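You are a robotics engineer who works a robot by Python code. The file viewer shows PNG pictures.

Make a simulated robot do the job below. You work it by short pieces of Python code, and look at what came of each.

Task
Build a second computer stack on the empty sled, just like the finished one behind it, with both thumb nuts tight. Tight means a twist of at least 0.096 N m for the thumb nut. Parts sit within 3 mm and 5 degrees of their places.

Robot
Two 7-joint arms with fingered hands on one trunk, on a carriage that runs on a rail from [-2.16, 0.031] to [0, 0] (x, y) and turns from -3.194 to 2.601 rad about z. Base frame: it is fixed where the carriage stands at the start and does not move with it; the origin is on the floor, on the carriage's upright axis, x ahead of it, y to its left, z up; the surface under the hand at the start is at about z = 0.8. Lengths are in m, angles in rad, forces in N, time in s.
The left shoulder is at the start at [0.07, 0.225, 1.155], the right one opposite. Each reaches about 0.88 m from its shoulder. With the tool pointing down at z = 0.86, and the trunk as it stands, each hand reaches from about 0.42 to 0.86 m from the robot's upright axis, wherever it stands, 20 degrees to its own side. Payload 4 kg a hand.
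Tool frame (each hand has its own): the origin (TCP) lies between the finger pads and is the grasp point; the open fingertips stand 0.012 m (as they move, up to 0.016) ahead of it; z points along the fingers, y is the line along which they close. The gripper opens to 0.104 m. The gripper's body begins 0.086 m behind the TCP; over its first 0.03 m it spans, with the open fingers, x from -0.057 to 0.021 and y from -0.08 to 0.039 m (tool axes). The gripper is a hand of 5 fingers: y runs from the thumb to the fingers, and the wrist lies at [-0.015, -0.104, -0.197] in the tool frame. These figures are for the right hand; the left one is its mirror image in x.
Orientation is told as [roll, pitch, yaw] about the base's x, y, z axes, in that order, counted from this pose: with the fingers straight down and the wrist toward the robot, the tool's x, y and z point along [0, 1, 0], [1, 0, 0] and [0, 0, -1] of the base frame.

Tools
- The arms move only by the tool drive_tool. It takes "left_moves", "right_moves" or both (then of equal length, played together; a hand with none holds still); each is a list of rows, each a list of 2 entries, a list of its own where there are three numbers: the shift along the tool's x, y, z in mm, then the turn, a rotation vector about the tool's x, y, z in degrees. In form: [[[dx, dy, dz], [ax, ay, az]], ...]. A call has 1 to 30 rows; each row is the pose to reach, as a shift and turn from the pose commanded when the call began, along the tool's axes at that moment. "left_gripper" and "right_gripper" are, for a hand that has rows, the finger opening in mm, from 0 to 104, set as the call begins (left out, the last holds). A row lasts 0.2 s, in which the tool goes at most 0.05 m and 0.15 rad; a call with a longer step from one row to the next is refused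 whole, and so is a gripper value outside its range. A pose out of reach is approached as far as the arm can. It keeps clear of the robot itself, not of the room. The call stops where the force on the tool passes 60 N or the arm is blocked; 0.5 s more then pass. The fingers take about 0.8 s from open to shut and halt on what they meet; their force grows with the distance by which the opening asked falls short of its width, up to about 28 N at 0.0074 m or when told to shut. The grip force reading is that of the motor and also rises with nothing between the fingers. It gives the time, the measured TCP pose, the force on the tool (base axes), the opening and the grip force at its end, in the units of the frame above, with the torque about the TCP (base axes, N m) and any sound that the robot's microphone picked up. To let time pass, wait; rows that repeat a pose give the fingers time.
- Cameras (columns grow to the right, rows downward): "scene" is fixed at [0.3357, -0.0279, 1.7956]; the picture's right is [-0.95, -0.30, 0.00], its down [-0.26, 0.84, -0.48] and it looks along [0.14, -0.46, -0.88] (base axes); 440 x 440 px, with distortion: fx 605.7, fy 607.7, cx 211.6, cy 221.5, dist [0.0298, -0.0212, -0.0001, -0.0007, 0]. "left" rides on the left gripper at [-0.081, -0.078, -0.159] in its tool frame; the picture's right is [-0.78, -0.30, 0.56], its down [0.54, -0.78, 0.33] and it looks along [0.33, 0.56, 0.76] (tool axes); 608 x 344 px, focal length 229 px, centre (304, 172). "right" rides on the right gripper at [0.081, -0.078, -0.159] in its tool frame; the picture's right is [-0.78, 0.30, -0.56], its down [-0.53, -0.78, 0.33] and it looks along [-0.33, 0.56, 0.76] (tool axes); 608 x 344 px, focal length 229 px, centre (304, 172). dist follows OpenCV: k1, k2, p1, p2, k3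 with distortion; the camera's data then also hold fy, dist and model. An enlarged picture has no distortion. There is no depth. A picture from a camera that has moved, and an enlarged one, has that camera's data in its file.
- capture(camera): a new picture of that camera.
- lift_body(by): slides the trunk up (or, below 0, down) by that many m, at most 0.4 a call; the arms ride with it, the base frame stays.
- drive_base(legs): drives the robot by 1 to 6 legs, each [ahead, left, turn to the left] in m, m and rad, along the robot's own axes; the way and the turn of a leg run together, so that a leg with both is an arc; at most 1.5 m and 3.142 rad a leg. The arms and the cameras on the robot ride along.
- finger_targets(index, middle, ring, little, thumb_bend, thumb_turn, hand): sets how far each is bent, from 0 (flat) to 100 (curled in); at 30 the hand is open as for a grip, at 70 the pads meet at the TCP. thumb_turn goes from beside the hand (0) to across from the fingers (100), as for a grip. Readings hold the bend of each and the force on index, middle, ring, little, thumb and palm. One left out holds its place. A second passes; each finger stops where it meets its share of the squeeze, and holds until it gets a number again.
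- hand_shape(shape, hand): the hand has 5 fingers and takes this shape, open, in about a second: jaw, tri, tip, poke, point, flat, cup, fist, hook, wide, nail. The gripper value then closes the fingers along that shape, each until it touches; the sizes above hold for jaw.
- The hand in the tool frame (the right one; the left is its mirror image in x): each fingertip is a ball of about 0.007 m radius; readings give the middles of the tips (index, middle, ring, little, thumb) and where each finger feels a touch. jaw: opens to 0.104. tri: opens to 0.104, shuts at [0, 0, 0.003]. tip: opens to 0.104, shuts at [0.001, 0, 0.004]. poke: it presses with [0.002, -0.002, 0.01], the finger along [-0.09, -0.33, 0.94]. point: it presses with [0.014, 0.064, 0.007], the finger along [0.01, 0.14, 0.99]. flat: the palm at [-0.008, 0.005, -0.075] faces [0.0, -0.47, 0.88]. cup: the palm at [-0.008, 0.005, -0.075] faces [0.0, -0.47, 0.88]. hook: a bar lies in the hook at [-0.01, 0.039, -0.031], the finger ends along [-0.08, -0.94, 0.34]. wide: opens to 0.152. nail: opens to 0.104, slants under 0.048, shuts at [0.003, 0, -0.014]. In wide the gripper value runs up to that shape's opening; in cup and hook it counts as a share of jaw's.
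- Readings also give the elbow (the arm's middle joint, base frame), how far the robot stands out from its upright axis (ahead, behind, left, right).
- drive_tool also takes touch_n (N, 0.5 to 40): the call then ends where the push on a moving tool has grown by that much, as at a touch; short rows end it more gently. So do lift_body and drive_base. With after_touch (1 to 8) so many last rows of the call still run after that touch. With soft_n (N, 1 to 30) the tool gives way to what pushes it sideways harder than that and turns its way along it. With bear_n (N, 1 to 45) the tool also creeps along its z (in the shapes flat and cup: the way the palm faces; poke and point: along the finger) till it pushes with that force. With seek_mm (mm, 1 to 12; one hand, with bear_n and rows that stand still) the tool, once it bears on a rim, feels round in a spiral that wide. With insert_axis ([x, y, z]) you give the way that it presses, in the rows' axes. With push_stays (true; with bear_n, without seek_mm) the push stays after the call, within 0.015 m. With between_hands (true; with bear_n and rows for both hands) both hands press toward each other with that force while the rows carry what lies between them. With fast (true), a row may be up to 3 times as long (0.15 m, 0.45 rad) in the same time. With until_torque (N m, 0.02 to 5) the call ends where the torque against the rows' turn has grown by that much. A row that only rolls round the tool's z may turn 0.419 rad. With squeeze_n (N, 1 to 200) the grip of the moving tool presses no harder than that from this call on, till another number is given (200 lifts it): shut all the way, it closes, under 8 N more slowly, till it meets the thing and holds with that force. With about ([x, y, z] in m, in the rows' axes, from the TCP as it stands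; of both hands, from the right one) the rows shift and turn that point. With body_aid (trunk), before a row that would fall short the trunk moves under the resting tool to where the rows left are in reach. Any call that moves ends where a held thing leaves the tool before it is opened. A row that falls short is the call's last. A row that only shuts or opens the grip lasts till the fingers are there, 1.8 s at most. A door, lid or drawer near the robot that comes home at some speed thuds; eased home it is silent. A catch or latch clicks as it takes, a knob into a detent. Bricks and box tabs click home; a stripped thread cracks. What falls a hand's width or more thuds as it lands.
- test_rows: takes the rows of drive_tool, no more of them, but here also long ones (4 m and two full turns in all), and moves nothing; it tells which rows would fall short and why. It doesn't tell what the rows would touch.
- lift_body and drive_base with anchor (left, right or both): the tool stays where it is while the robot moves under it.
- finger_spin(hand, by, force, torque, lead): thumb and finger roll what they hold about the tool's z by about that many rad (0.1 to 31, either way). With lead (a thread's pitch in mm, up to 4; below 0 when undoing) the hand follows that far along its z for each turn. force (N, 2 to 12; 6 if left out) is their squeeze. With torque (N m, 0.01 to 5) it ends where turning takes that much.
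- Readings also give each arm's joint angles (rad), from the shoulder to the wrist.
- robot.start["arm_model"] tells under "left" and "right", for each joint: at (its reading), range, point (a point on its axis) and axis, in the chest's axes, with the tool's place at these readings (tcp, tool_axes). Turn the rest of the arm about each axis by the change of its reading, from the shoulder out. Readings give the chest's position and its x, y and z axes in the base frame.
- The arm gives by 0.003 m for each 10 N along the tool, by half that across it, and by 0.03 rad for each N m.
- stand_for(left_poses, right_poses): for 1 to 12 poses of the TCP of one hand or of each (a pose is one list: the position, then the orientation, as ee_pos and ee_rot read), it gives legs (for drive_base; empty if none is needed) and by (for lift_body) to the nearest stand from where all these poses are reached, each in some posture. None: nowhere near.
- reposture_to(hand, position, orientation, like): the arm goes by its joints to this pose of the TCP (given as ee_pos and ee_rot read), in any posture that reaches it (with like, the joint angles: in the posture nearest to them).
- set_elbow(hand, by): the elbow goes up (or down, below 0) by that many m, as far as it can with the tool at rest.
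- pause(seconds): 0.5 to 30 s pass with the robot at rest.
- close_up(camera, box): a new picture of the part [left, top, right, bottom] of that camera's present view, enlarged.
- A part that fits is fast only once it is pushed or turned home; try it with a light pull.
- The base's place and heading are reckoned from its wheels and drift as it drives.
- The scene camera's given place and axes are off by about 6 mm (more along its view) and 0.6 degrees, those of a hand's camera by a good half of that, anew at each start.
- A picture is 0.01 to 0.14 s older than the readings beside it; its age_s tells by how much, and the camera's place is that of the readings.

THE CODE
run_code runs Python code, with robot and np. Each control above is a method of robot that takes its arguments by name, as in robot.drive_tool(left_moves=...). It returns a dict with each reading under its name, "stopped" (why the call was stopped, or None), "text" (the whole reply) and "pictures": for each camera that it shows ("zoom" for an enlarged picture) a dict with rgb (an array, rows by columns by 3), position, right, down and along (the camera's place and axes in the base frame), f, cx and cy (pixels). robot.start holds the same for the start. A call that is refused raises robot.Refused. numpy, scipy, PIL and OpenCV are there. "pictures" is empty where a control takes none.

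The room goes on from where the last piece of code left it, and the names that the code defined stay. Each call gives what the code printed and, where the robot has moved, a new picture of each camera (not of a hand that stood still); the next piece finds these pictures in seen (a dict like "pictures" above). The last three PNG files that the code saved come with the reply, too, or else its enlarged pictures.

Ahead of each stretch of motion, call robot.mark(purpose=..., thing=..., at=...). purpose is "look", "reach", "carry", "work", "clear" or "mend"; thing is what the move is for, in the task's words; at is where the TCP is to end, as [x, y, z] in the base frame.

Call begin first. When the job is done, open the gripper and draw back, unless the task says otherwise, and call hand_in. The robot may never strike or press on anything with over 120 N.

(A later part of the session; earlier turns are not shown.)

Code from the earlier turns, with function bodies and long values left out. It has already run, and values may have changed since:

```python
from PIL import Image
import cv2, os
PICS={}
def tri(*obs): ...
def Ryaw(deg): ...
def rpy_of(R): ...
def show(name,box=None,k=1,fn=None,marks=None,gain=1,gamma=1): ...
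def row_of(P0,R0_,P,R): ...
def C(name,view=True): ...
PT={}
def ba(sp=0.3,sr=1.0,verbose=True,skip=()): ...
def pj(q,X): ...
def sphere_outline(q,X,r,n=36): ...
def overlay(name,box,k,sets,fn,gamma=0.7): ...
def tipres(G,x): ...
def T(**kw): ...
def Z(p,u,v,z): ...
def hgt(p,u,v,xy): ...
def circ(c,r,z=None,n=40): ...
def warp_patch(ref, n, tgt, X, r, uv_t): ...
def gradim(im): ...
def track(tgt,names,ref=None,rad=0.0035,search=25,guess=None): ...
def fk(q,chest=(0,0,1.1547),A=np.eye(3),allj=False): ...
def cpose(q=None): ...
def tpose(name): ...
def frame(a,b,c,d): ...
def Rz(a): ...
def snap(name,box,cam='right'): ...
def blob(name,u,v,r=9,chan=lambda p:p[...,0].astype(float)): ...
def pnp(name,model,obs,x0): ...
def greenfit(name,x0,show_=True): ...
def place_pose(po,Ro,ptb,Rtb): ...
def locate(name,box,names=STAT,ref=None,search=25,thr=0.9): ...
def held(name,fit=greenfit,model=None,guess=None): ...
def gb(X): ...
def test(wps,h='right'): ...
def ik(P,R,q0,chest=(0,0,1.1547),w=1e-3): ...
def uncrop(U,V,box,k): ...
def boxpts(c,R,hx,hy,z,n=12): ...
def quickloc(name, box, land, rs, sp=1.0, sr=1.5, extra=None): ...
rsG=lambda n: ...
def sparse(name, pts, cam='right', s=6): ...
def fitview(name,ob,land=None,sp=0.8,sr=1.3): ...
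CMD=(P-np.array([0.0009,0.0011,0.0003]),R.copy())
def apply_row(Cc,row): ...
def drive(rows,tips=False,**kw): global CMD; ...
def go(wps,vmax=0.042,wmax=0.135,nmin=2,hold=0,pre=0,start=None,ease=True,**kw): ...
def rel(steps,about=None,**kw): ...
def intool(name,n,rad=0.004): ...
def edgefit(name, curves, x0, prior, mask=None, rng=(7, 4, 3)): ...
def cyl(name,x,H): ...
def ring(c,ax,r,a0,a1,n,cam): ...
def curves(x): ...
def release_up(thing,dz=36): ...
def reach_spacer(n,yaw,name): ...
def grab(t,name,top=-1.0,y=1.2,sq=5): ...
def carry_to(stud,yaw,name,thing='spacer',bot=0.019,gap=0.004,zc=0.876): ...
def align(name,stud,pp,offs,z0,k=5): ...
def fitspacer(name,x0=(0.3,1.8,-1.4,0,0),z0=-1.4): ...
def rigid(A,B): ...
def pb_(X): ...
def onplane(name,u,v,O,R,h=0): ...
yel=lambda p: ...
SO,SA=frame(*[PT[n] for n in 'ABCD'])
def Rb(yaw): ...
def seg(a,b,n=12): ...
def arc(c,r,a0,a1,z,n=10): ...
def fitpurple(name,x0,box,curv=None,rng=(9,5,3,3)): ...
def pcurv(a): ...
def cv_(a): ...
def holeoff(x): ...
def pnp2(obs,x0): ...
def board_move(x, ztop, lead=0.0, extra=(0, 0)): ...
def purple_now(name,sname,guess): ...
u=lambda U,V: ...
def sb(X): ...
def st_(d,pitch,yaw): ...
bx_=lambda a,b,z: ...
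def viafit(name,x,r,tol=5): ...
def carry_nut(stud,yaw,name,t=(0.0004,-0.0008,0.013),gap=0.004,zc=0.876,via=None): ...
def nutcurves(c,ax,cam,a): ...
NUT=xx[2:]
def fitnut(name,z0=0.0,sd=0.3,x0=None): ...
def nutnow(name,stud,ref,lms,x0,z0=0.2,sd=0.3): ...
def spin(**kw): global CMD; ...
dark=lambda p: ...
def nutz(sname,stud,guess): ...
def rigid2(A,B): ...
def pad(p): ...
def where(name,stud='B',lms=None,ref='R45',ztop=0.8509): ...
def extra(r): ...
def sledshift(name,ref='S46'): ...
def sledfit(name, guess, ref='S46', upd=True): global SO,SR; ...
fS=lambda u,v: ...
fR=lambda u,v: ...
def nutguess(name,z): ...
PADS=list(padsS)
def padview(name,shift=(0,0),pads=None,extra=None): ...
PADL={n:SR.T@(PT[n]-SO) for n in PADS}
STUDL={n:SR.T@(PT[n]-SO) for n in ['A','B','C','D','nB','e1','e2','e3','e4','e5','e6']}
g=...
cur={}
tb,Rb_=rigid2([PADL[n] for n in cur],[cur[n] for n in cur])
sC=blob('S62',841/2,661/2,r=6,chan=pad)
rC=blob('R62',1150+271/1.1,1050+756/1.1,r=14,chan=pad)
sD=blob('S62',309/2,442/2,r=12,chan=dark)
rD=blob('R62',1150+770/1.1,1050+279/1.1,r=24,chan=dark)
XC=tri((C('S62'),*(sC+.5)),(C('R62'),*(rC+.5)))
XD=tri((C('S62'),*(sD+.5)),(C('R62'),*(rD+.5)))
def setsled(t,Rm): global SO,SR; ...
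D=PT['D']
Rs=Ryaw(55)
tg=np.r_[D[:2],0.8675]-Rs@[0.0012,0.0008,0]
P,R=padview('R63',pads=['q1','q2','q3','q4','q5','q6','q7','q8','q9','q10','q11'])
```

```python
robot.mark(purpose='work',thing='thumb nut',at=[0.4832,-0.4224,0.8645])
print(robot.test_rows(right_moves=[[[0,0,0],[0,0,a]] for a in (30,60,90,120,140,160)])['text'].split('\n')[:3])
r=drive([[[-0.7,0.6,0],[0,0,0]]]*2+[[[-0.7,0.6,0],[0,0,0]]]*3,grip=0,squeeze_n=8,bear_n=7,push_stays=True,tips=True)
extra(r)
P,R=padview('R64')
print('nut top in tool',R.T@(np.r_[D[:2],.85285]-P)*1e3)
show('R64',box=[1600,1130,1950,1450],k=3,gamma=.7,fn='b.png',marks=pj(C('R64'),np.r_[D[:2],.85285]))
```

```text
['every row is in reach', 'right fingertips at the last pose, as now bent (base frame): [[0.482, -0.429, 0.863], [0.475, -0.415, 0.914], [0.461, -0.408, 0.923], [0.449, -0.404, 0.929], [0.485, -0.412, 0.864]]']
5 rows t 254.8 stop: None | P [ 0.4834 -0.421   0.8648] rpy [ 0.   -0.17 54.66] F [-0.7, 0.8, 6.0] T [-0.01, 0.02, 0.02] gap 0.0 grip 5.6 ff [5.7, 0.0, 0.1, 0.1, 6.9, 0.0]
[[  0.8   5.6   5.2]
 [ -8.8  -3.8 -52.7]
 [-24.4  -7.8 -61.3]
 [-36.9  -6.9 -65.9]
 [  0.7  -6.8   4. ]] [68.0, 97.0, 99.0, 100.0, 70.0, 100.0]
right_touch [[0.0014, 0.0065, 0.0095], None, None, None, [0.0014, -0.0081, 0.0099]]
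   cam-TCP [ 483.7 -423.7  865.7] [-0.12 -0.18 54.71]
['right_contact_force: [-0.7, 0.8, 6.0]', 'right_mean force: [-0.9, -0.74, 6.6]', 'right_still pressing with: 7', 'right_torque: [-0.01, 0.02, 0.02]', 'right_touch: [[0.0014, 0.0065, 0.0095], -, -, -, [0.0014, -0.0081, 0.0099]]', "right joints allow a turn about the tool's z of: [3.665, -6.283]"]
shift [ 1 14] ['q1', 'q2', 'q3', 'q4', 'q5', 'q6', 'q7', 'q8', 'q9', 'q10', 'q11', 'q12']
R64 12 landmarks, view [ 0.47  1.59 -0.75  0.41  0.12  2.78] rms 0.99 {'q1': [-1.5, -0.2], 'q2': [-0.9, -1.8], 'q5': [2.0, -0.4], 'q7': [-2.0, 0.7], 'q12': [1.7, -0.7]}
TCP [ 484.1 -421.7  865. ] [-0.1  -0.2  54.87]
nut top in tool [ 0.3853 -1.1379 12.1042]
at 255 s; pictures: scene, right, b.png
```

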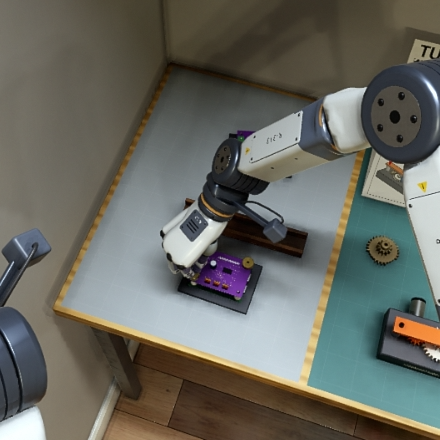

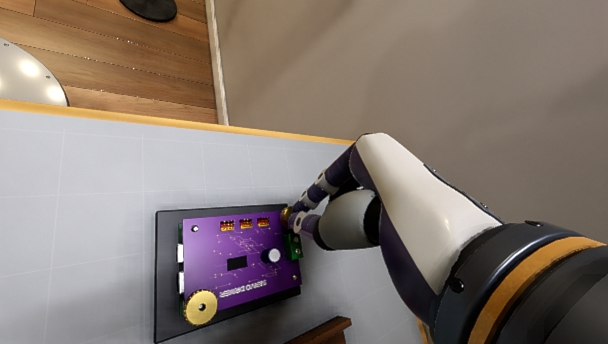

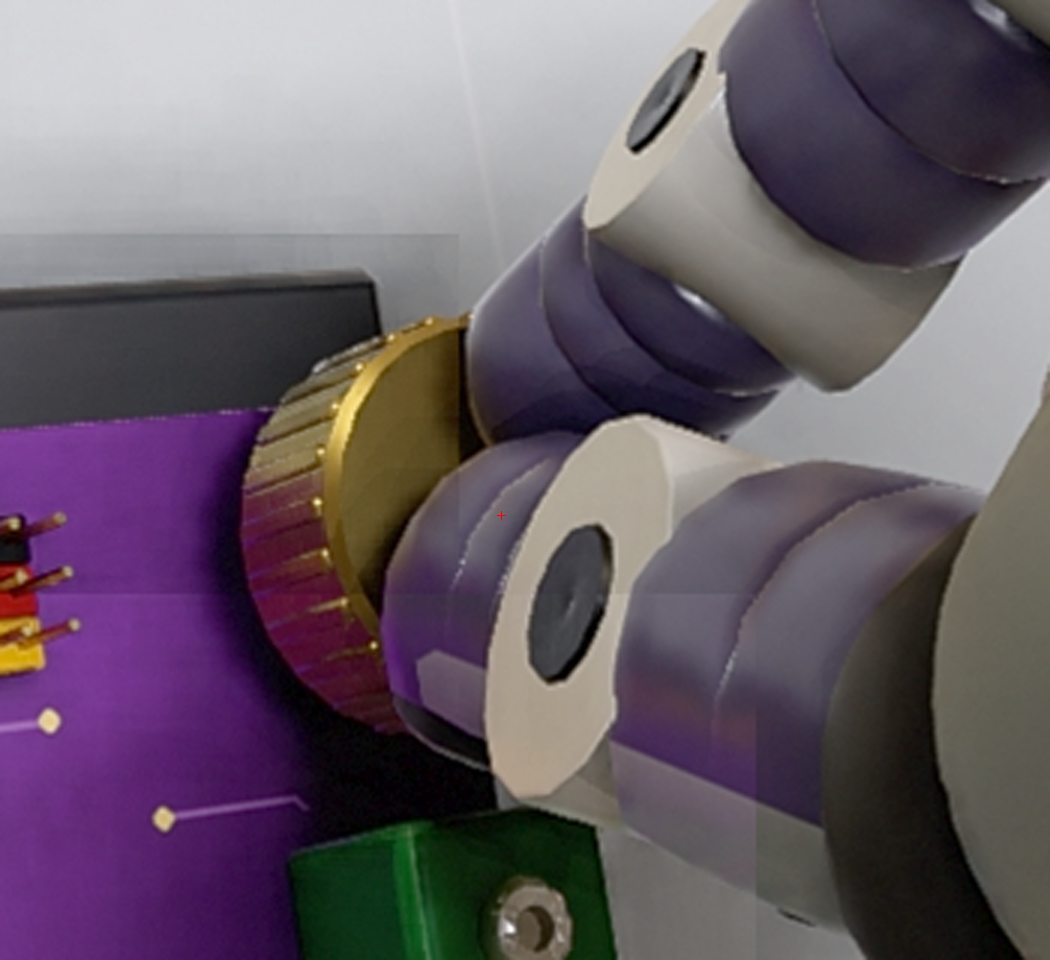

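```python
ang=np.cumsum([4,7]+[8.4]*12+[6,3])
r=drive([[[0,0,0],[0,0,float(a)]] for a in ang],bear_n=7,push_stays=True,until_torque=0.08,about=[0.0004,-0.0008,0.012],tips=True)
extra(r)
def scenefit(name,box=[168,236,266,322],pads=None,upd=False):
    snap(name,box,'scene');q=C(name);cur={}
    im=q['rgb'][...,1].astype(np.float32);dog=cv2.GaussianBlur(im,(0,0),1.2)-cv2.GaussianBlur(im,(0,0),3.5)
    for n in pads or PADS:
        p=pj(q,PT[n])[0];g=np.round(p).astype(int);w=dog[g[1]-5:g[1]+6,g[0]-5:g[0]+6];jj,ii=np.unravel_index(np.argmax(w),w.shape)
        if w.max()>10 and 0<ii<10 and 0<jj<10:
            b_=blob(name,g[0]-5+ii,g[1]-5+jj,r=4,chan=pad)
            if b_ is not None: cur[n]=Z(name,*b_,0.8374)
    print('pad shifts',{n:((cur[n]-PT[n])[:2]*1e3).round(1).tolist() for n in cur})
    return cur
scenefit('S65');show('S65',k=2,fn='a.png')
P,R=padview('R65')
print('nut top in tool',R.T@(np.r_[D[:2],.8526]-P)*1e3)
show('R65',box=[1600,1130,1950,1450],k=3,gamma=.7,fn='b.png',marks=pj(C('R65'),np.r_[D[:2],.8526]))
```

```text
16 rows t 258.4 stop: None | P [ 0.4842 -0.4215  0.8642] rpy [  0.06   0.   -65.89] F [-2.8, 1.8, 8.1] T [0.05, 0.0, 0.0] gap 0.0 grip 5.2 ff [10.2, 0.0, 0.0, 0.0, 0.0, 0.0]
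[[  1.8   4.3   4. ]
 [ -9.   -3.9 -54. ]
 [-24.9  -6.2 -60.8]
 [-36.7  -6.9 -66.6]
 [ -1.7  -5.6   4.3]] [70.0, 98.0, 99.0, 100.0, 70.0, 100.0]
right_touch [[0.0023, 0.0033, 0.0086], None, None, None, None]
   cam-TCP [ 483.3 -422.2  866.9] [  0.02   0.03 -65.86]
['right_contact_force: [-2.8, 1.8, 8.1]', 'right_still pressing with: 7', 'right_torque: [0.05, 0.0, 0.0]', 'right_touch: [[0.0023, 0.0033, 0.0086], -, -, -, -]', "right joints allow a turn about the tool's z of: [1.571, -6.283]"]
pad shifts {'q4': [-0.1, 1.1]}
shift [6 5] ['q2', 'q3', 'q4', 'q5', 'q6']
R65 5 landmarks, view [-0.01 -0.78 -1.77 -0.05 -0.1   1.38] rms 1.47 {'q2': [-0.3, 2.6], 'q3': [0.3, 3.0], 'q4': [0.2, -2.0]}
TCP [ 483.5 -423.1  865.2] [  0.02   0.02 -65.78]
nut top in tool [ 0.034  -0.6835 12.5656]
at 258 s; pictures: scene, right, a.png, b.png
```

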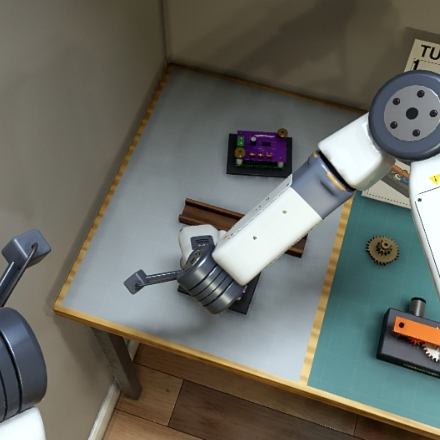

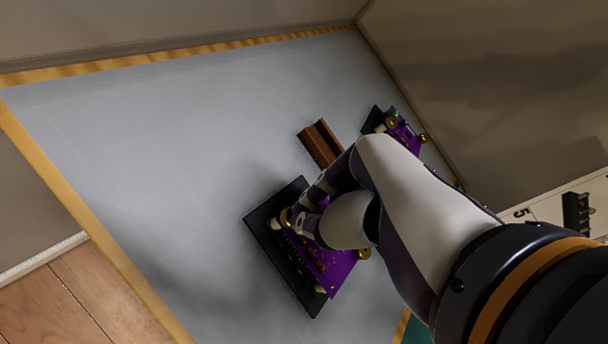

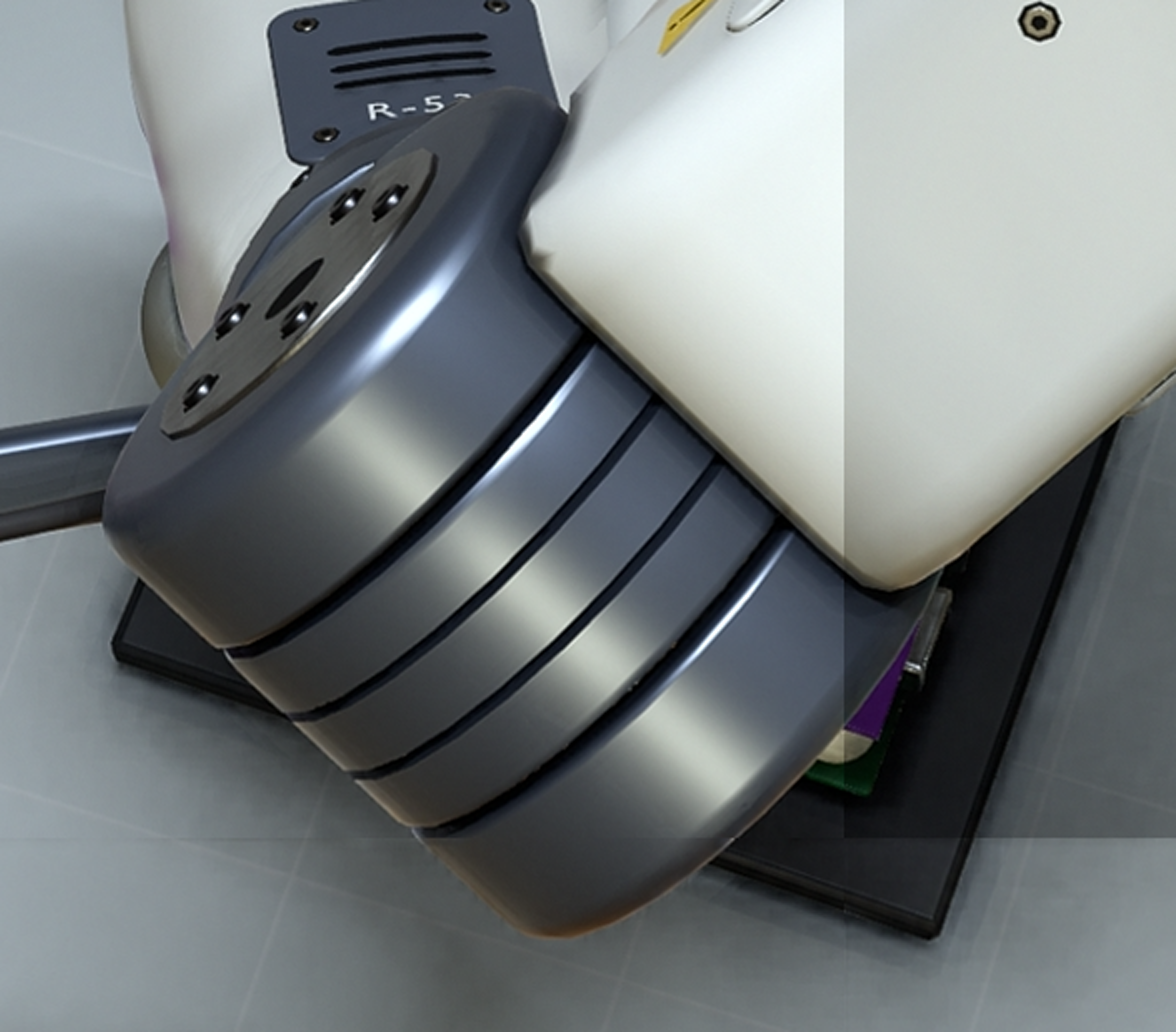

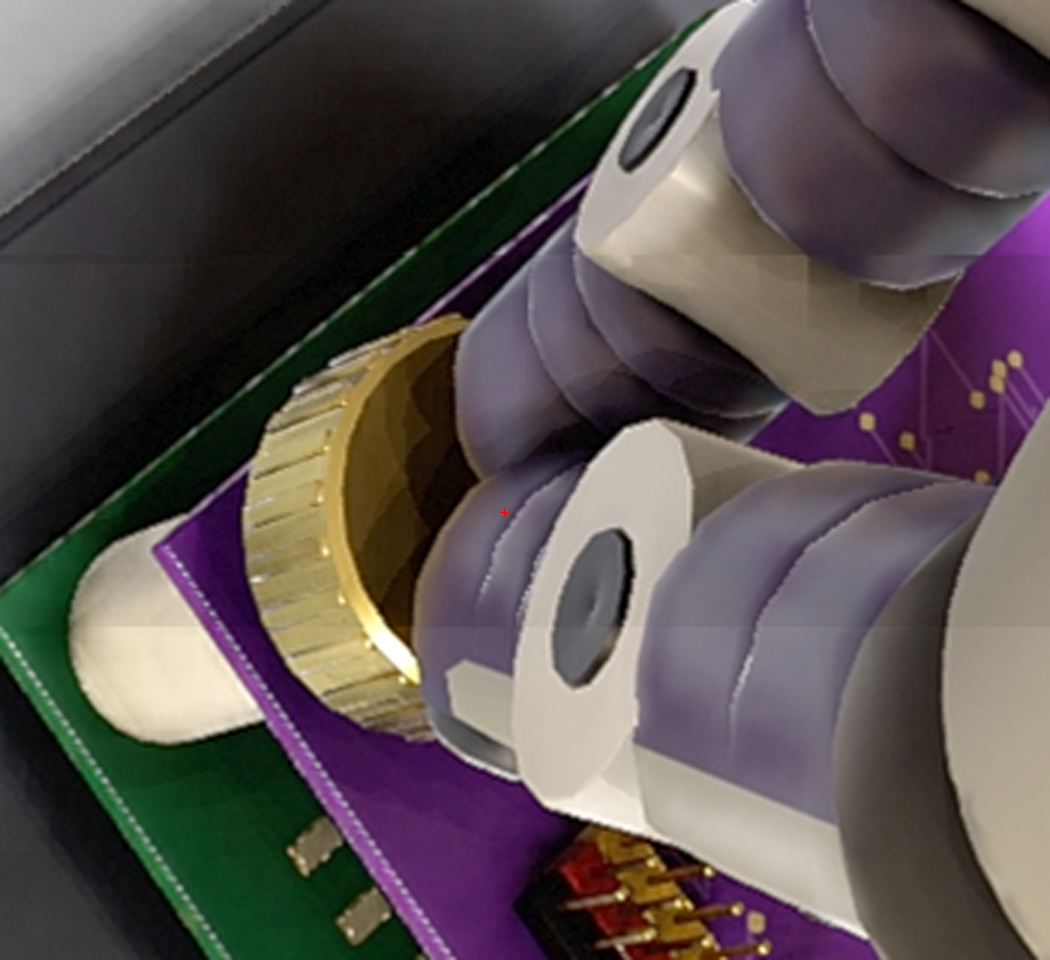

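```python
def swingback(deg,gap=None,end=-2.5,lift=-6,shift=(0,0),step=21):
    n=int(np.ceil(deg/step))
    a=np.r_[0,np.linspace(0,deg,n+1)[1:]]
    rows=[[[0,0,lift],[0,0,0]]]+[[[0,0,lift],[0,0,-float(x)]] for x in a[1:]]+[[[shift[0],shift[1],end],[0,0,-float(deg)]]]
    return drive(rows,tips=True,**({} if gap is None else {'grip':gap}))
r=swingback(120.7,end=-3.5)
P,R=padview('R66')
print('nut top in tool',R.T@(np.r_[D[:2],.8526]-P)*1e3)
scenefit('S66')
def ringfit(name,z0,a0=-10,a1=70):
    # height of the nut on the known stud axis, from the lower and upper edge of its knurl
    q=C(name);cam=q['position'];ax=np.array([0,0,-1.])
    def curves(x):
        c=np.r_[PT['D'][:2],z0+x[0]*1e-3];return [ring(c+ax*NUT[3]*1e-3,ax,NUT[2]*1e-3,a0,a1,22,cam)]
    x,E=edgefit(name,curves,np.zeros(1),lambda x:x/3,rng=(8,5,3,3))
    overlay(name,[1660,1170,1900,1400],4,[np.vstack([pj(q,cc) for cc in curves(x)]),E],'o_'+name+'.png',gamma=.6)
    return z0*1e3+x[0]
print(ringfit('R63',0.85285),ringfit('R66',0.8526))
```

```text
8 rows t 260.6 stop: None | P [ 0.4838 -0.422   0.8646] rpy [ 0.46 -0.23 54.89] F [0.4, -0.6, -0.2] T [0.0, 0.01, 0.02] gap 0.0 grip 8.3 ff [0.0, 0.0, 0.0, 0.1, 0.0, 0.1]
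[[  2.6   4.2   4.2]
 [ -9.   -3.5 -58.2]
 [-25.4  -3.9 -65.4]
 [-36.6  -5.8 -70.1]
 [  0.2  -4.5   3.7]] [70.0, 100.0, 100.0, 100.0, 70.0, 100.0]
   err [-0.9 -1.  -3.5] [ 0.39  0.05 -0.04]   cam-TCP [ 482.1 -423.5  866.7] [ 0.28 -0.32 54.8 ]
shift [-2  2] ['q1', 'q2', 'q3', 'q4', 'q5', 'q6', 'q7', 'q8', 'q9', 'q10', 'q11', 'q12']
R66 12 landmarks, view [ 0.77  0.01 -1.27 -0.12  0.07  3.45] rms 1.01 {'q1': [-1.8, -0.1], 'q2': [-1.1, -1.9], 'q5': [1.9, -0.3], 'q7': [-1.8, 0.7], 'q11': [1.7, 0.0]}
TCP [ 482.8 -423.1  865.5] [ 0.28 -0.31 55.  ]
nut top in tool [-0.0055  0.6883 12.8722]
pad shifts {'q1': [0.0, -0.1], 'q2': [0.1, -0.2], 'q3': [-0.0, -0.2], 'q4': [0.1, 0.0], 'q5': [-0.2, -0.0], 'q6': [-0.0, 0.0], 'q7': [0.1, -0.0], 'q8': [-0.2, -0.1], 'q9': [-0.2, -0.2], 'q10': [-0.1, -0.1], 'q11': [-0.2, -0.1], 'q12': [-0.1, -0.3]}
edgefit 22 pts median err 0.51
edgefit 22 pts median err 0.63
852.7890463305081 852.8038486708333
at 261 s; pictures: scene, right, o_R63.png, o_R66.png
```

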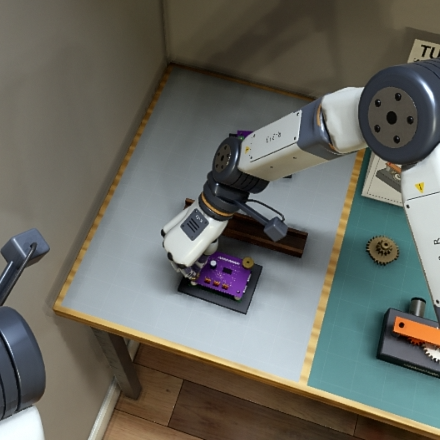

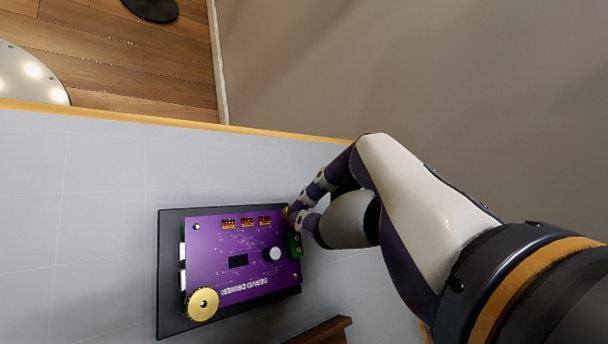

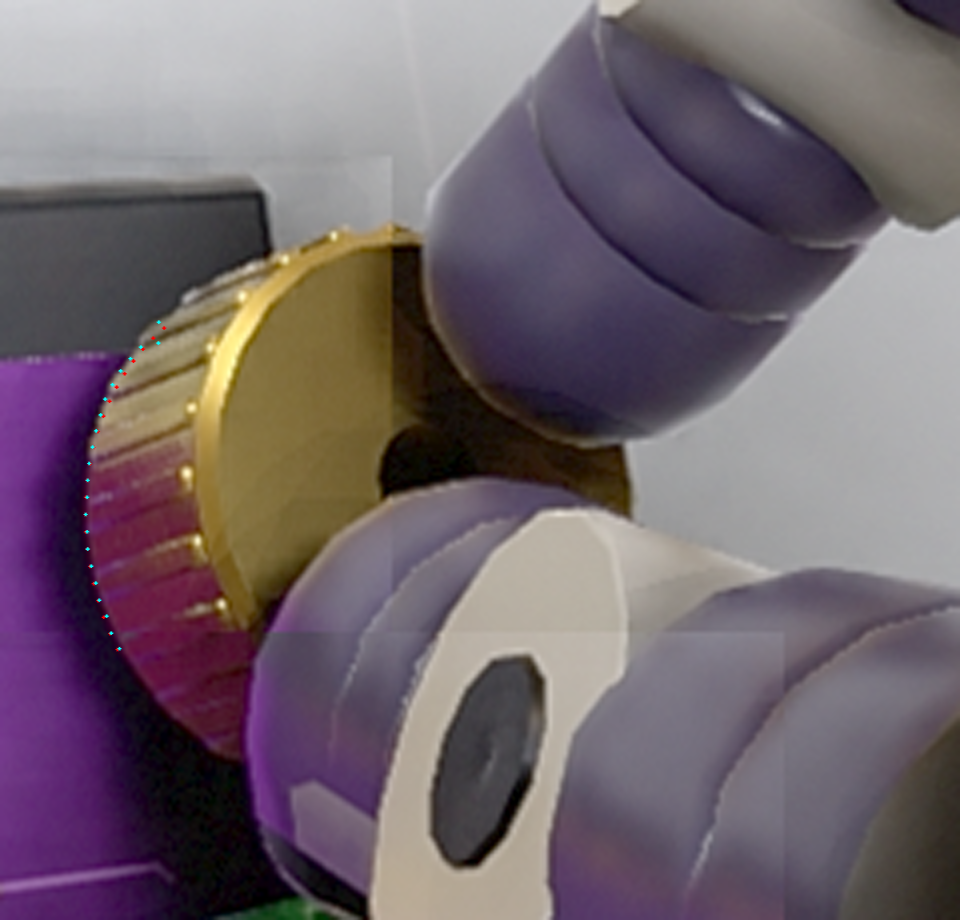

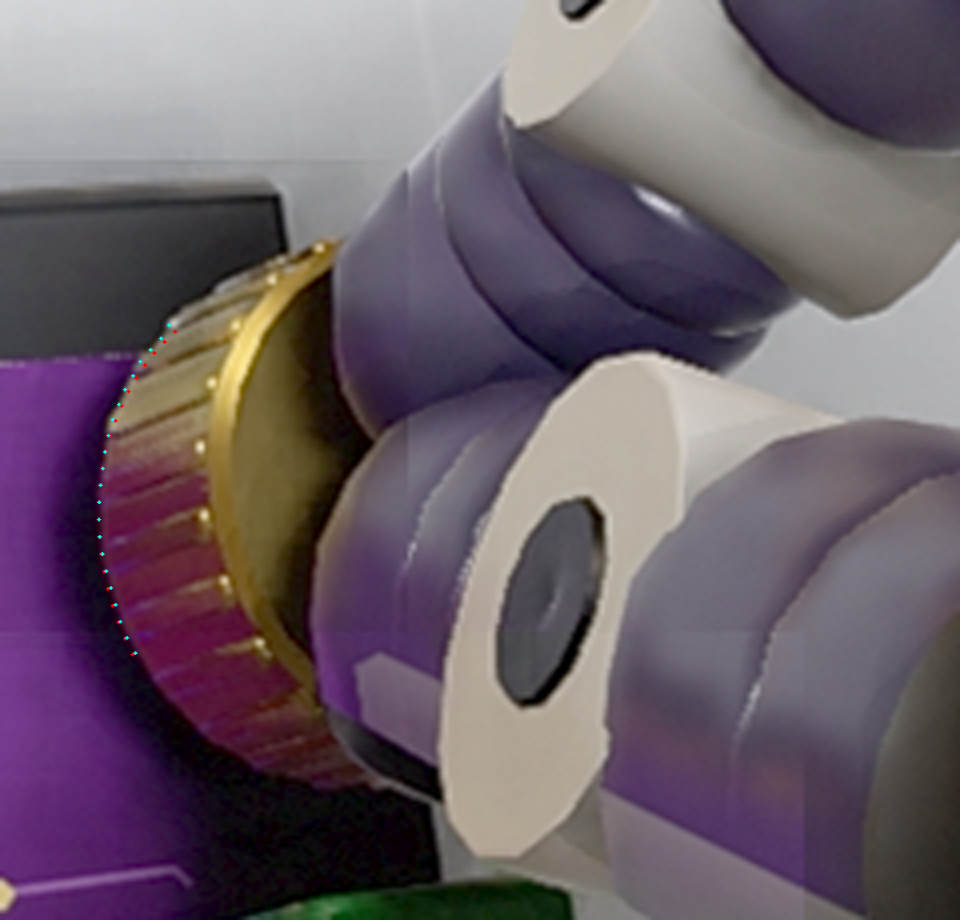

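```python
def tm(a,b,uv,r=12,s=8,uvb=None,grad=True):
    u0,v0=np.round(uv).astype(int);u1,v1=np.round(uv if uvb is None else uvb).astype(int)
    f=gradim if grad else (lambda p:p.mean(2).astype(np.float32))
    t=f(PICS[a]['rgb'][v0-r:v0+r+1,u0-r:u0+r+1]);w=f(PICS[b]['rgb'][v1-r-s:v1+r+s+1,u1-r-s:u1+r+s+1])
    m=cv2.matchTemplate(w,t,cv2.TM_CCOEFF_NORMED);_,sc,_,(i,j)=cv2.minMaxLoc(m)
    if not(0<i<2*s and 0<j<2*s): return None,sc
    dx=.5*(m[j,i-1]-m[j,i+1])/(m[j,i-1]-2*m[j,i]+m[j,i+1]);dy=.5*(m[j-1,i]-m[j+1,i])/(m[j-1,i]-2*m[j,i]+m[j+1,i])
    return np.array([u1-u0+i-s+dx,v1-v0+j-s+dy]),sc
for n,uv in {'cornerD':(60,326),'cornerC':(467,466),'nutB':(479,156),'C':(421,331),'green':(126,290),'pads':(310,228)}.items(): print(n,tm('S63','S66',uv))
a=PICS['S63']['rgb'][215:300,110:205];b=PICS['S66']['rgb'][215:300,110:205]
Image.fromarray(cv2.resize(np.hstack([a,b]),None,fx=7,fy=7,interpolation=cv2.INTER_CUBIC)).save('a.png')
for nm in ['S62','S63','S66']:
    im=PICS[nm]['rgb'].astype(float);y=im[...,1]-im[...,2]*0.6
    prof=y[245:272,150:166].mean(1);print(nm,prof.round(0).astype(int).tolist())
```

```text
cornerD (array([0.4242, 0.3121]), 0.9812355637550354)
cornerC (array([-0.0097, -0.0149]), 0.9995800852775574)
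nutB (array([-0.0254, -0.023 ]), 0.9993327856063843)
C (array([-0.0774, -0.1478]), 0.9947145581245422)
green (array([-0.4565,  0.0157]), 0.9665948748588562)
pads (array([-0.0142, -0.0165]), 0.9939718842506409)
S62 [28, 28, 29, 28, 28, 52, 110, 143, 133, 95, 69, 62, 59, 59, 58, 57, 56, 56, 56, 55, 46, 19, 0, -4, -6, -7, -9]
S63 [49, 51, 53, 55, 60, 77, 114, 141, 130, 93, 66, 61, 59, 58, 57, 56, 56, 56, 55, 54, 45, 17, -3, -8, -11, -14, -17]
S66 [6, 6, 9, 12, 16, 36, 84, 131, 133, 100, 70, 59, 58, 56, 55, 54, 53, 53, 53, 53, 49, 27, 3, -5, -9, -13, -16]
at 261 s; pictures: a.png
```

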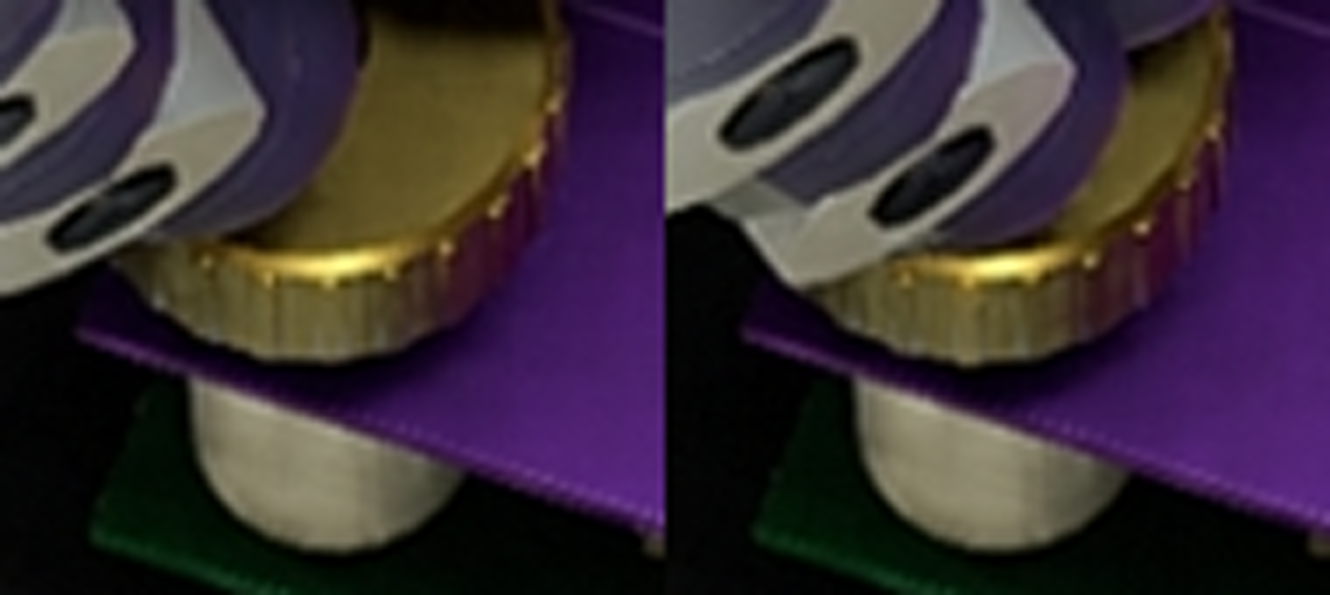

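```python
def edge(nm):
    im=PICS[nm]['rgb'].astype(float);y=im[...,1]-im[...,2]*0.6
    prof=y[255:280,150:166].mean(1);lo=prof[-4:].mean();hi=prof[5:9].mean();th=hi*0.45
    i=np.nonzero((prof[:-1]>=th)&(prof[1:]<th))[0][-1];return 255+i+(prof[i]-th)/(prof[i]-prof[i+1])
def dheight(nm):
    snap(nm,[168,236,266,322],'scene')
    sh=[tm('S63',nm,uv)[0] for uv in [(467,466),(479,156),(421,331)]]
    q=C(nm);k=(pj(q,np.r_[PT['D'][:2],.843])-pj(q,np.r_[PT['D'][:2],.844]))[0][1]
    z=852.85-(edge(nm)-edge('S63'))/k
    print(nm,'sled px',np.round(sh,2).tolist(),'nut top %.2f'%z);return z,sh
dheight('S66')
print(robot.test_rows(right_moves=[[[0,0,0],[0,0,a]] for a in (40,80,120,150,170)])['text'].split('\n')[0])
def stroke(deg,bear=7,shift=(0,0),step=14,**kw):
    n=int(np.ceil((deg-16)/step));ang=np.cumsum([0,0,8]+[(deg-16)/n]*n+[8])
    r=drive([[[shift[0],shift[1],0],[0,0,float(a)]] for a in ang],bear_n=bear,until_torque=0.09,tips=True,**kw)
    return r
def yawnow(): return np.degrees(rpy_of(CMD[1]))[2]
r=stroke(165,grip=2)
print(r['right_contact_force'])
if not r['stopped']:
    r=swingback(55-yawnow(),lift=-6,end=-3)
    dheight('S67')
    P,R=padview('R67');print('nut top in tool',R.T@(np.r_[D[:2],.8523]-P)*1e3)
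```

```text
S66 sled px [[-0.01, -0.01], [-0.03, -0.02], [-0.07, -0.15]] nut top 852.57
every row is in reach
15 rows t 264.6 stop: None | P [ 0.4837 -0.4214  0.8629] rpy [   0.06    0.57 -110.12] F [-0.7, 1.7, 5.8] T [0.0, 0.01, 0.01] gap 0.0 grip 8.2 ff [7.8, 0.1, 0.0, 0.1, 0.1, 0.0]
[[  2.2   0.3   2.5]
 [ -8.7  -3.6 -47.6]
 [-25.1  -6.4 -55.2]
 [-35.9  -8.1 -61.9]
 [ -1.5  -9.9   4.6]] [70.0, 93.0, 95.0, 96.0, 70.0, 100.0]
right_touch [[0.0031, 0.0011, 0.0067], None, None, None, None]
   cam-TCP [ 484.7 -422.8  864. ] [  -0.07    0.46 -110.1 ]
[-0.7, 1.7, 5.8]
10 rows t 267.6 stop: None | P [ 0.4829 -0.4227  0.8655] rpy [ 0.34 -0.06 54.89] F [-0.7, -0.1, 0.2] T [0.0, 0.0, -0.01] gap 0.0 grip 8.2 ff [0.0, 0.0, 0.0, 0.1, 0.0, 0.0]
[[  1.6   2.2   3.4]
 [ -8.7  -3.6 -47.6]
 [-25.1  -6.4 -55.2]
 [-35.9  -8.1 -61.9]
 [ -2.2  -9.4   4.5]] [70.0, 93.0, 95.0, 96.0, 70.0, 100.0]
   err [-1.7 -2.2 -1.8] [-0.26  0.3  -0.16]   cam-TCP [ 482.5 -425.4  864.5] [ 0.29 -0.04 54.84]
S67 sled px [[-0.07, 0.01], [-0.03, -0.05], [-0.11, -0.16]] nut top 852.42
shift [2 6] ['q1', 'q2', 'q3', 'q4', 'q5', 'q6', 'q7', 'q8', 'q9', 'q10', 'q11', 'q12']
R67 12 landmarks, view [ 0.16  0.58 -0.52  0.15  0.19  3.75] rms 1.01 {'q1': [-1.7, -0.3], 'q2': [-1.0, -1.8], 'q5': [1.9, -0.4], 'q7': [-1.9, 0.7], 'q11': [1.6, 0.1], 'q12': [1.7, -0.7]}
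TCP [ 482.4 -424.3  864.3] [ 0.27 -0.05 55.  ]
nut top in tool [ 0.3835  1.9873 11.986 ]
at 273 s; pictures: scene, 1143_zoom.png, 1144_zoom.png, 1145_zoom.png
```

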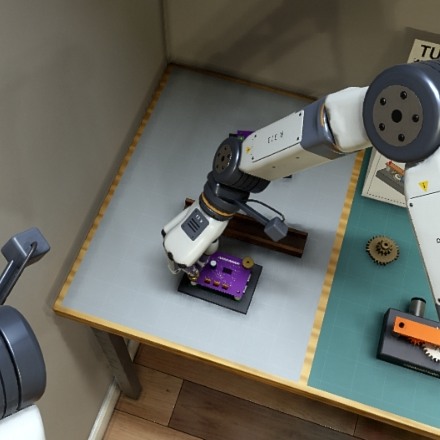

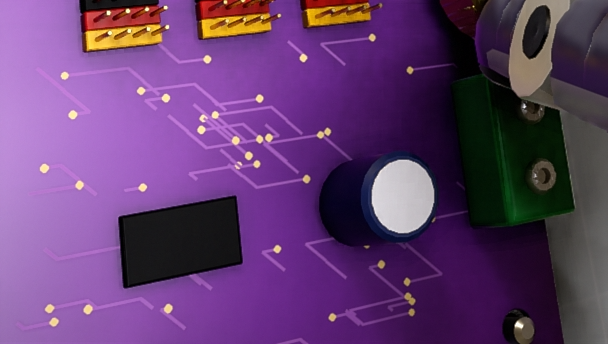

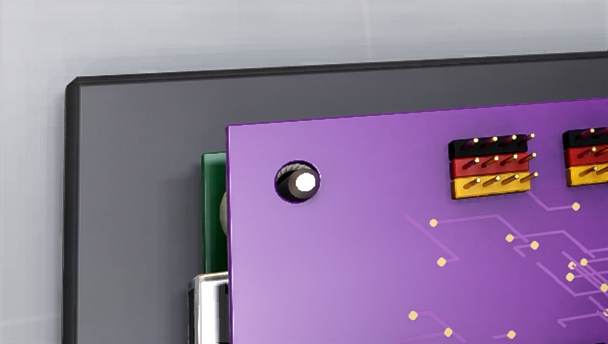

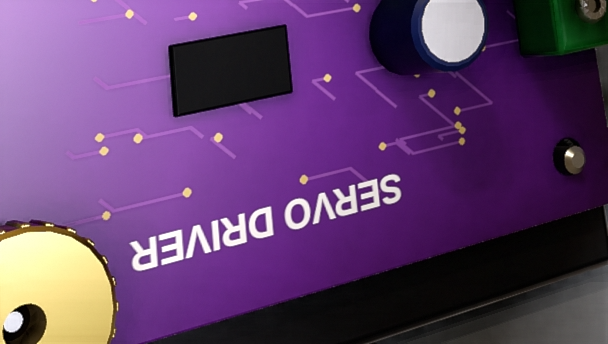

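```python
r=drive([[[0,0.6,-1.0],[0,0,0]],[[-0.3,1.6,-1.0],[0,0,0]],[[-0.3,1.6,-1.0],[0,0,0]]],grip=8,squeeze_n=200,tips=True)
P,R=padview('R68');print('nut top in tool',R.T@(np.r_[D[:2],.8524]-P)*1e3)
show('R68',box=[1600,1130,1950,1450],k=3,gamma=.7,fn='b.png',marks=pj(C('R68'),np.r_[D[:2],.8524]))
```

```text
3 rows t 273.5 stop: None | P [ 0.4846 -0.4215  0.8642] rpy [ 0.34 -0.06 54.89] F [0.0, 0.0, 0.5] T [0.0, -0.02, 0.01] gap 0.0084 grip 0.1 ff [0.1, 0.1, 0.0, 0.1, 0.0, 0.0]
[[  1.9  10.2   4.3]
 [ -8.7  -3.6 -47.6]
 [-25.1  -6.4 -55.2]
 [-35.9  -8.1 -61.9]
 [  0.1 -12.    3. ]] [67.0, 93.0, 95.0, 96.0, 67.0, 100.0]
   err [-0.5 -1.2 -2.1] [-0.27  0.13 -0.09]   cam-TCP [ 484.8 -423.5  865.7] [ 0.16 -0.05 54.88]
shift [8 5] ['q1', 'q2', 'q3', 'q4', 'q5', 'q6', 'q7', 'q8', 'q9', 'q10', 'q11', 'q12']
R68 12 landmarks, view [-0.31  0.69 -1.58  0.2   0.57  2.75] rms 0.99 {'q1': [-1.7, -0.1], 'q2': [-0.9, -1.8], 'q5': [1.9, -0.4], 'q7': [-1.8, 0.5], 'q12': [1.5, -0.8]}
TCP [ 484.3 -422.5  864. ] [ 0.19 -0.04 55.04]
nut top in tool [ 0.8847 -0.5873 11.6118]
at 273 s; pictures: scene, right, b.png
```

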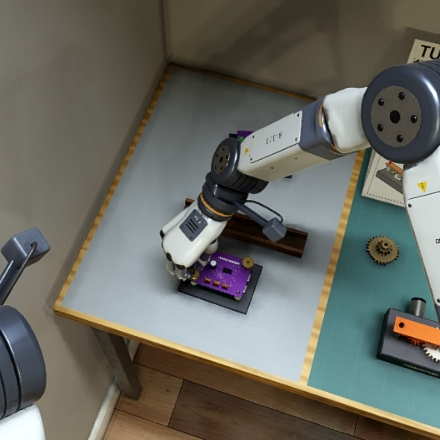

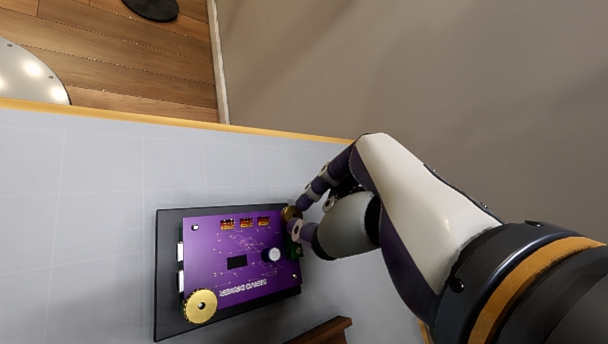

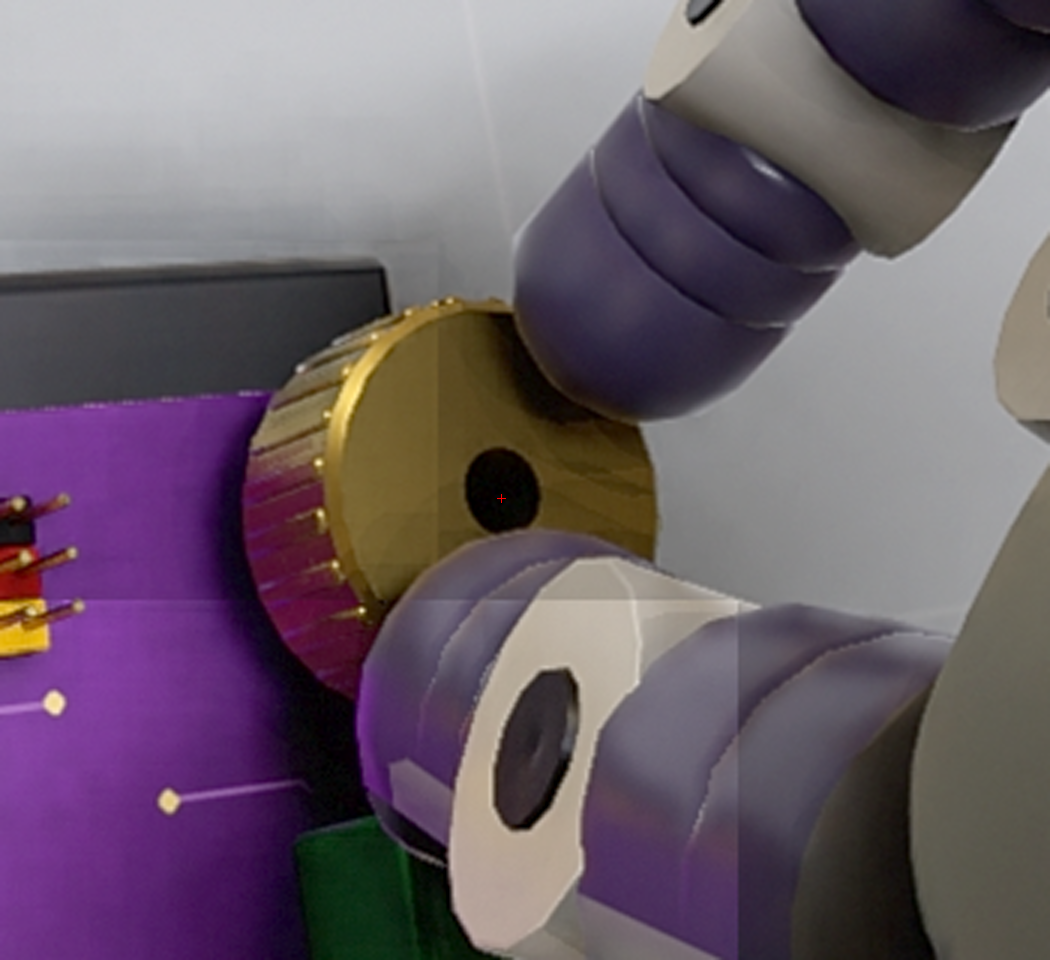

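```python
AB=[0.0009,-0.0005,0.011]
try:
    r=stroke(160,step=12,about=AB)
except robot.Refused as e:
    print('refused',e);r=stroke(160,step=8.4,about=AB)
P,R=cpose();print('nut top in tool',R.T@(np.r_[D[:2],.8522]-P)*1e3)
sparse('R69',[P]);show('R69',box=[1600,1130,1950,1450],k=3,gamma=.7,fn='b.png')
```

```text
16 rows t 276.8 stop: stopped in row 15 (right hand): the torque grew by the amount asked; the commanded pose is now the measured one | P [ 0.4861 -0.422   0.8618] rpy [  0.63   0.29 -71.45] F [1.7, 1.8, 2.0] T [0.03, -0.01, 0.03] gap 0.0069 grip 10.9 ff [5.9, 0.1, 0.0, 0.0, 7.6, 0.0]
[[  1.4   6.6   2.9]
 [ -8.5  -3.5 -53. ]
 [-24.8  -6.4 -60.2]
 [-35.4  -8.1 -66.2]
 [  0.9  -9.4   2.2]] [70.0, 96.0, 98.0, 99.0, 67.0, 100.0]
right_touch [[-0.0006, 0.0075, 0.0106], None, None, None, [-0.0019, -0.0108, 0.0103]]
   cam-TCP [ 487.  -421.9  862.9] [  0.56   0.1  -71.49]
nut top in tool [-3.811  -0.6935 10.6395]
at 277 s; pictures: scene, right, b.png
```

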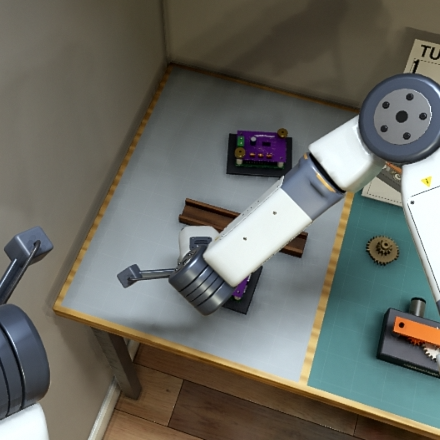

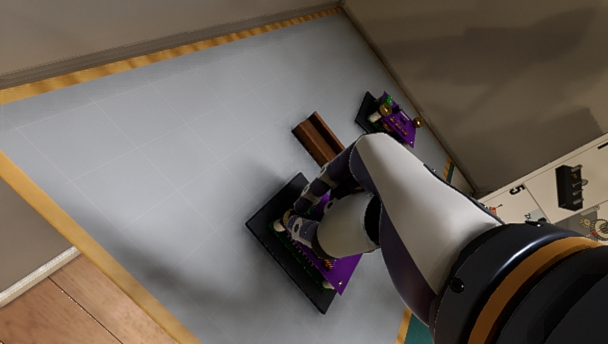

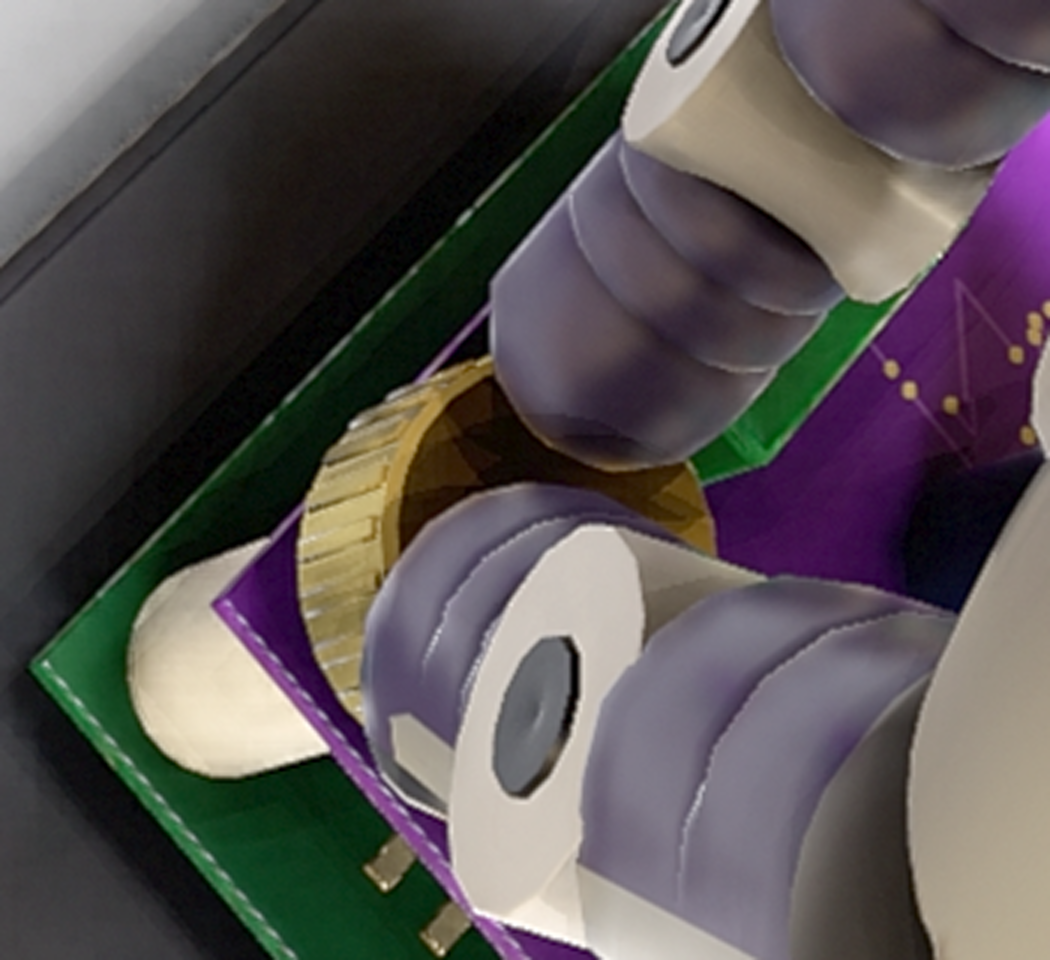

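```python
def back_to(yaw,ztop,t=(0.0010,-0.0008),hover=0.0125,step=21,**kw):
    # lift off, roll back, and end with the pads just over the rim, centred on the stud
    P,R=CMD;Rs=Ryaw(yaw);y0=yawnow();deg=yaw-y0;n=int(np.ceil(abs(deg)/step))
    up=P.copy();up[2]=ztop+0.0175
    rows=[row_of(P,R,up,R)]
    for i in range(1,n+1):
        rows.append([rows[0][0],[0,0,-float(deg*i/n)]])
    tg=np.r_[PT['D'][:2],ztop+hover]-Rs@[t[0],t[1],0]
    rows.append(row_of(P,R,tg,Rs))
    return drive(rows,tips=True,**kw)
r=back_to(55,0.8522,hover=0.0135)
dheight('S70')
P,R=padview('R70');print('nut top in tool',R.T@(np.r_[D[:2],.8522]-P)*1e3)
show('R70',box=[1600,1130,1950,1450],k=3,gamma=.7,fn='b.png',marks=pj(C('R70'),np.r_[D[:2],.8522]))
```

```text
9 rows t 278.0 stop: stopped in row 4 (right hand): the held thing left the tool; the commanded pose is now the measured one | P [ 0.4864 -0.4201  0.8683] rpy [  0.11   0.06 -59.53] F [-0.2, 0.6, -0.5] T [0.03, 0.03, -0.03] gap 0.0074 grip 0.1 ff [0.0, 0.1, 0.0, 0.1, 0.1, 0.0]
[[  0.7  11.    4.1]
 [ -9.   -4.2 -46.8]
 [-24.9  -7.  -56.2]
 [-36.2  -7.2 -61.6]
 [ -0.1 -11.7   2.1]] [66.0, 93.0, 95.0, 96.0, 67.0, 100.0]
   cam-TCP [ 488.6 -422.2  869. ] [  0.04   0.06 -59.47]
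Traceback (most recent call last):
  File "code139", line 12, in <module>
    dheight('S70')
    ~~~~~~~^^^^^^^
  File "code136", line 9, in dheight
    z=852.85-(edge(nm)-edge('S63'))/k
              ~~~~^^^^
  File "code136", line 4, in edge
    i=np.nonzero((prof[:-1]>=th)&(prof[1:]<th))[0][-1];return 255+i+(prof[i]-th)/(prof[i]-prof[i+1])
      ~~~~~~~~~~~~~~~~~~~~~~~~~~~~~~~~~~~~~~~~~~~~^^^^
IndexError: index -1 is out of bounds for axis 0 with size 0
at 278 s; pictures: scene, right, left, 1167_zoom.png, 1168_zoom.png, 1169_zoom.png
```

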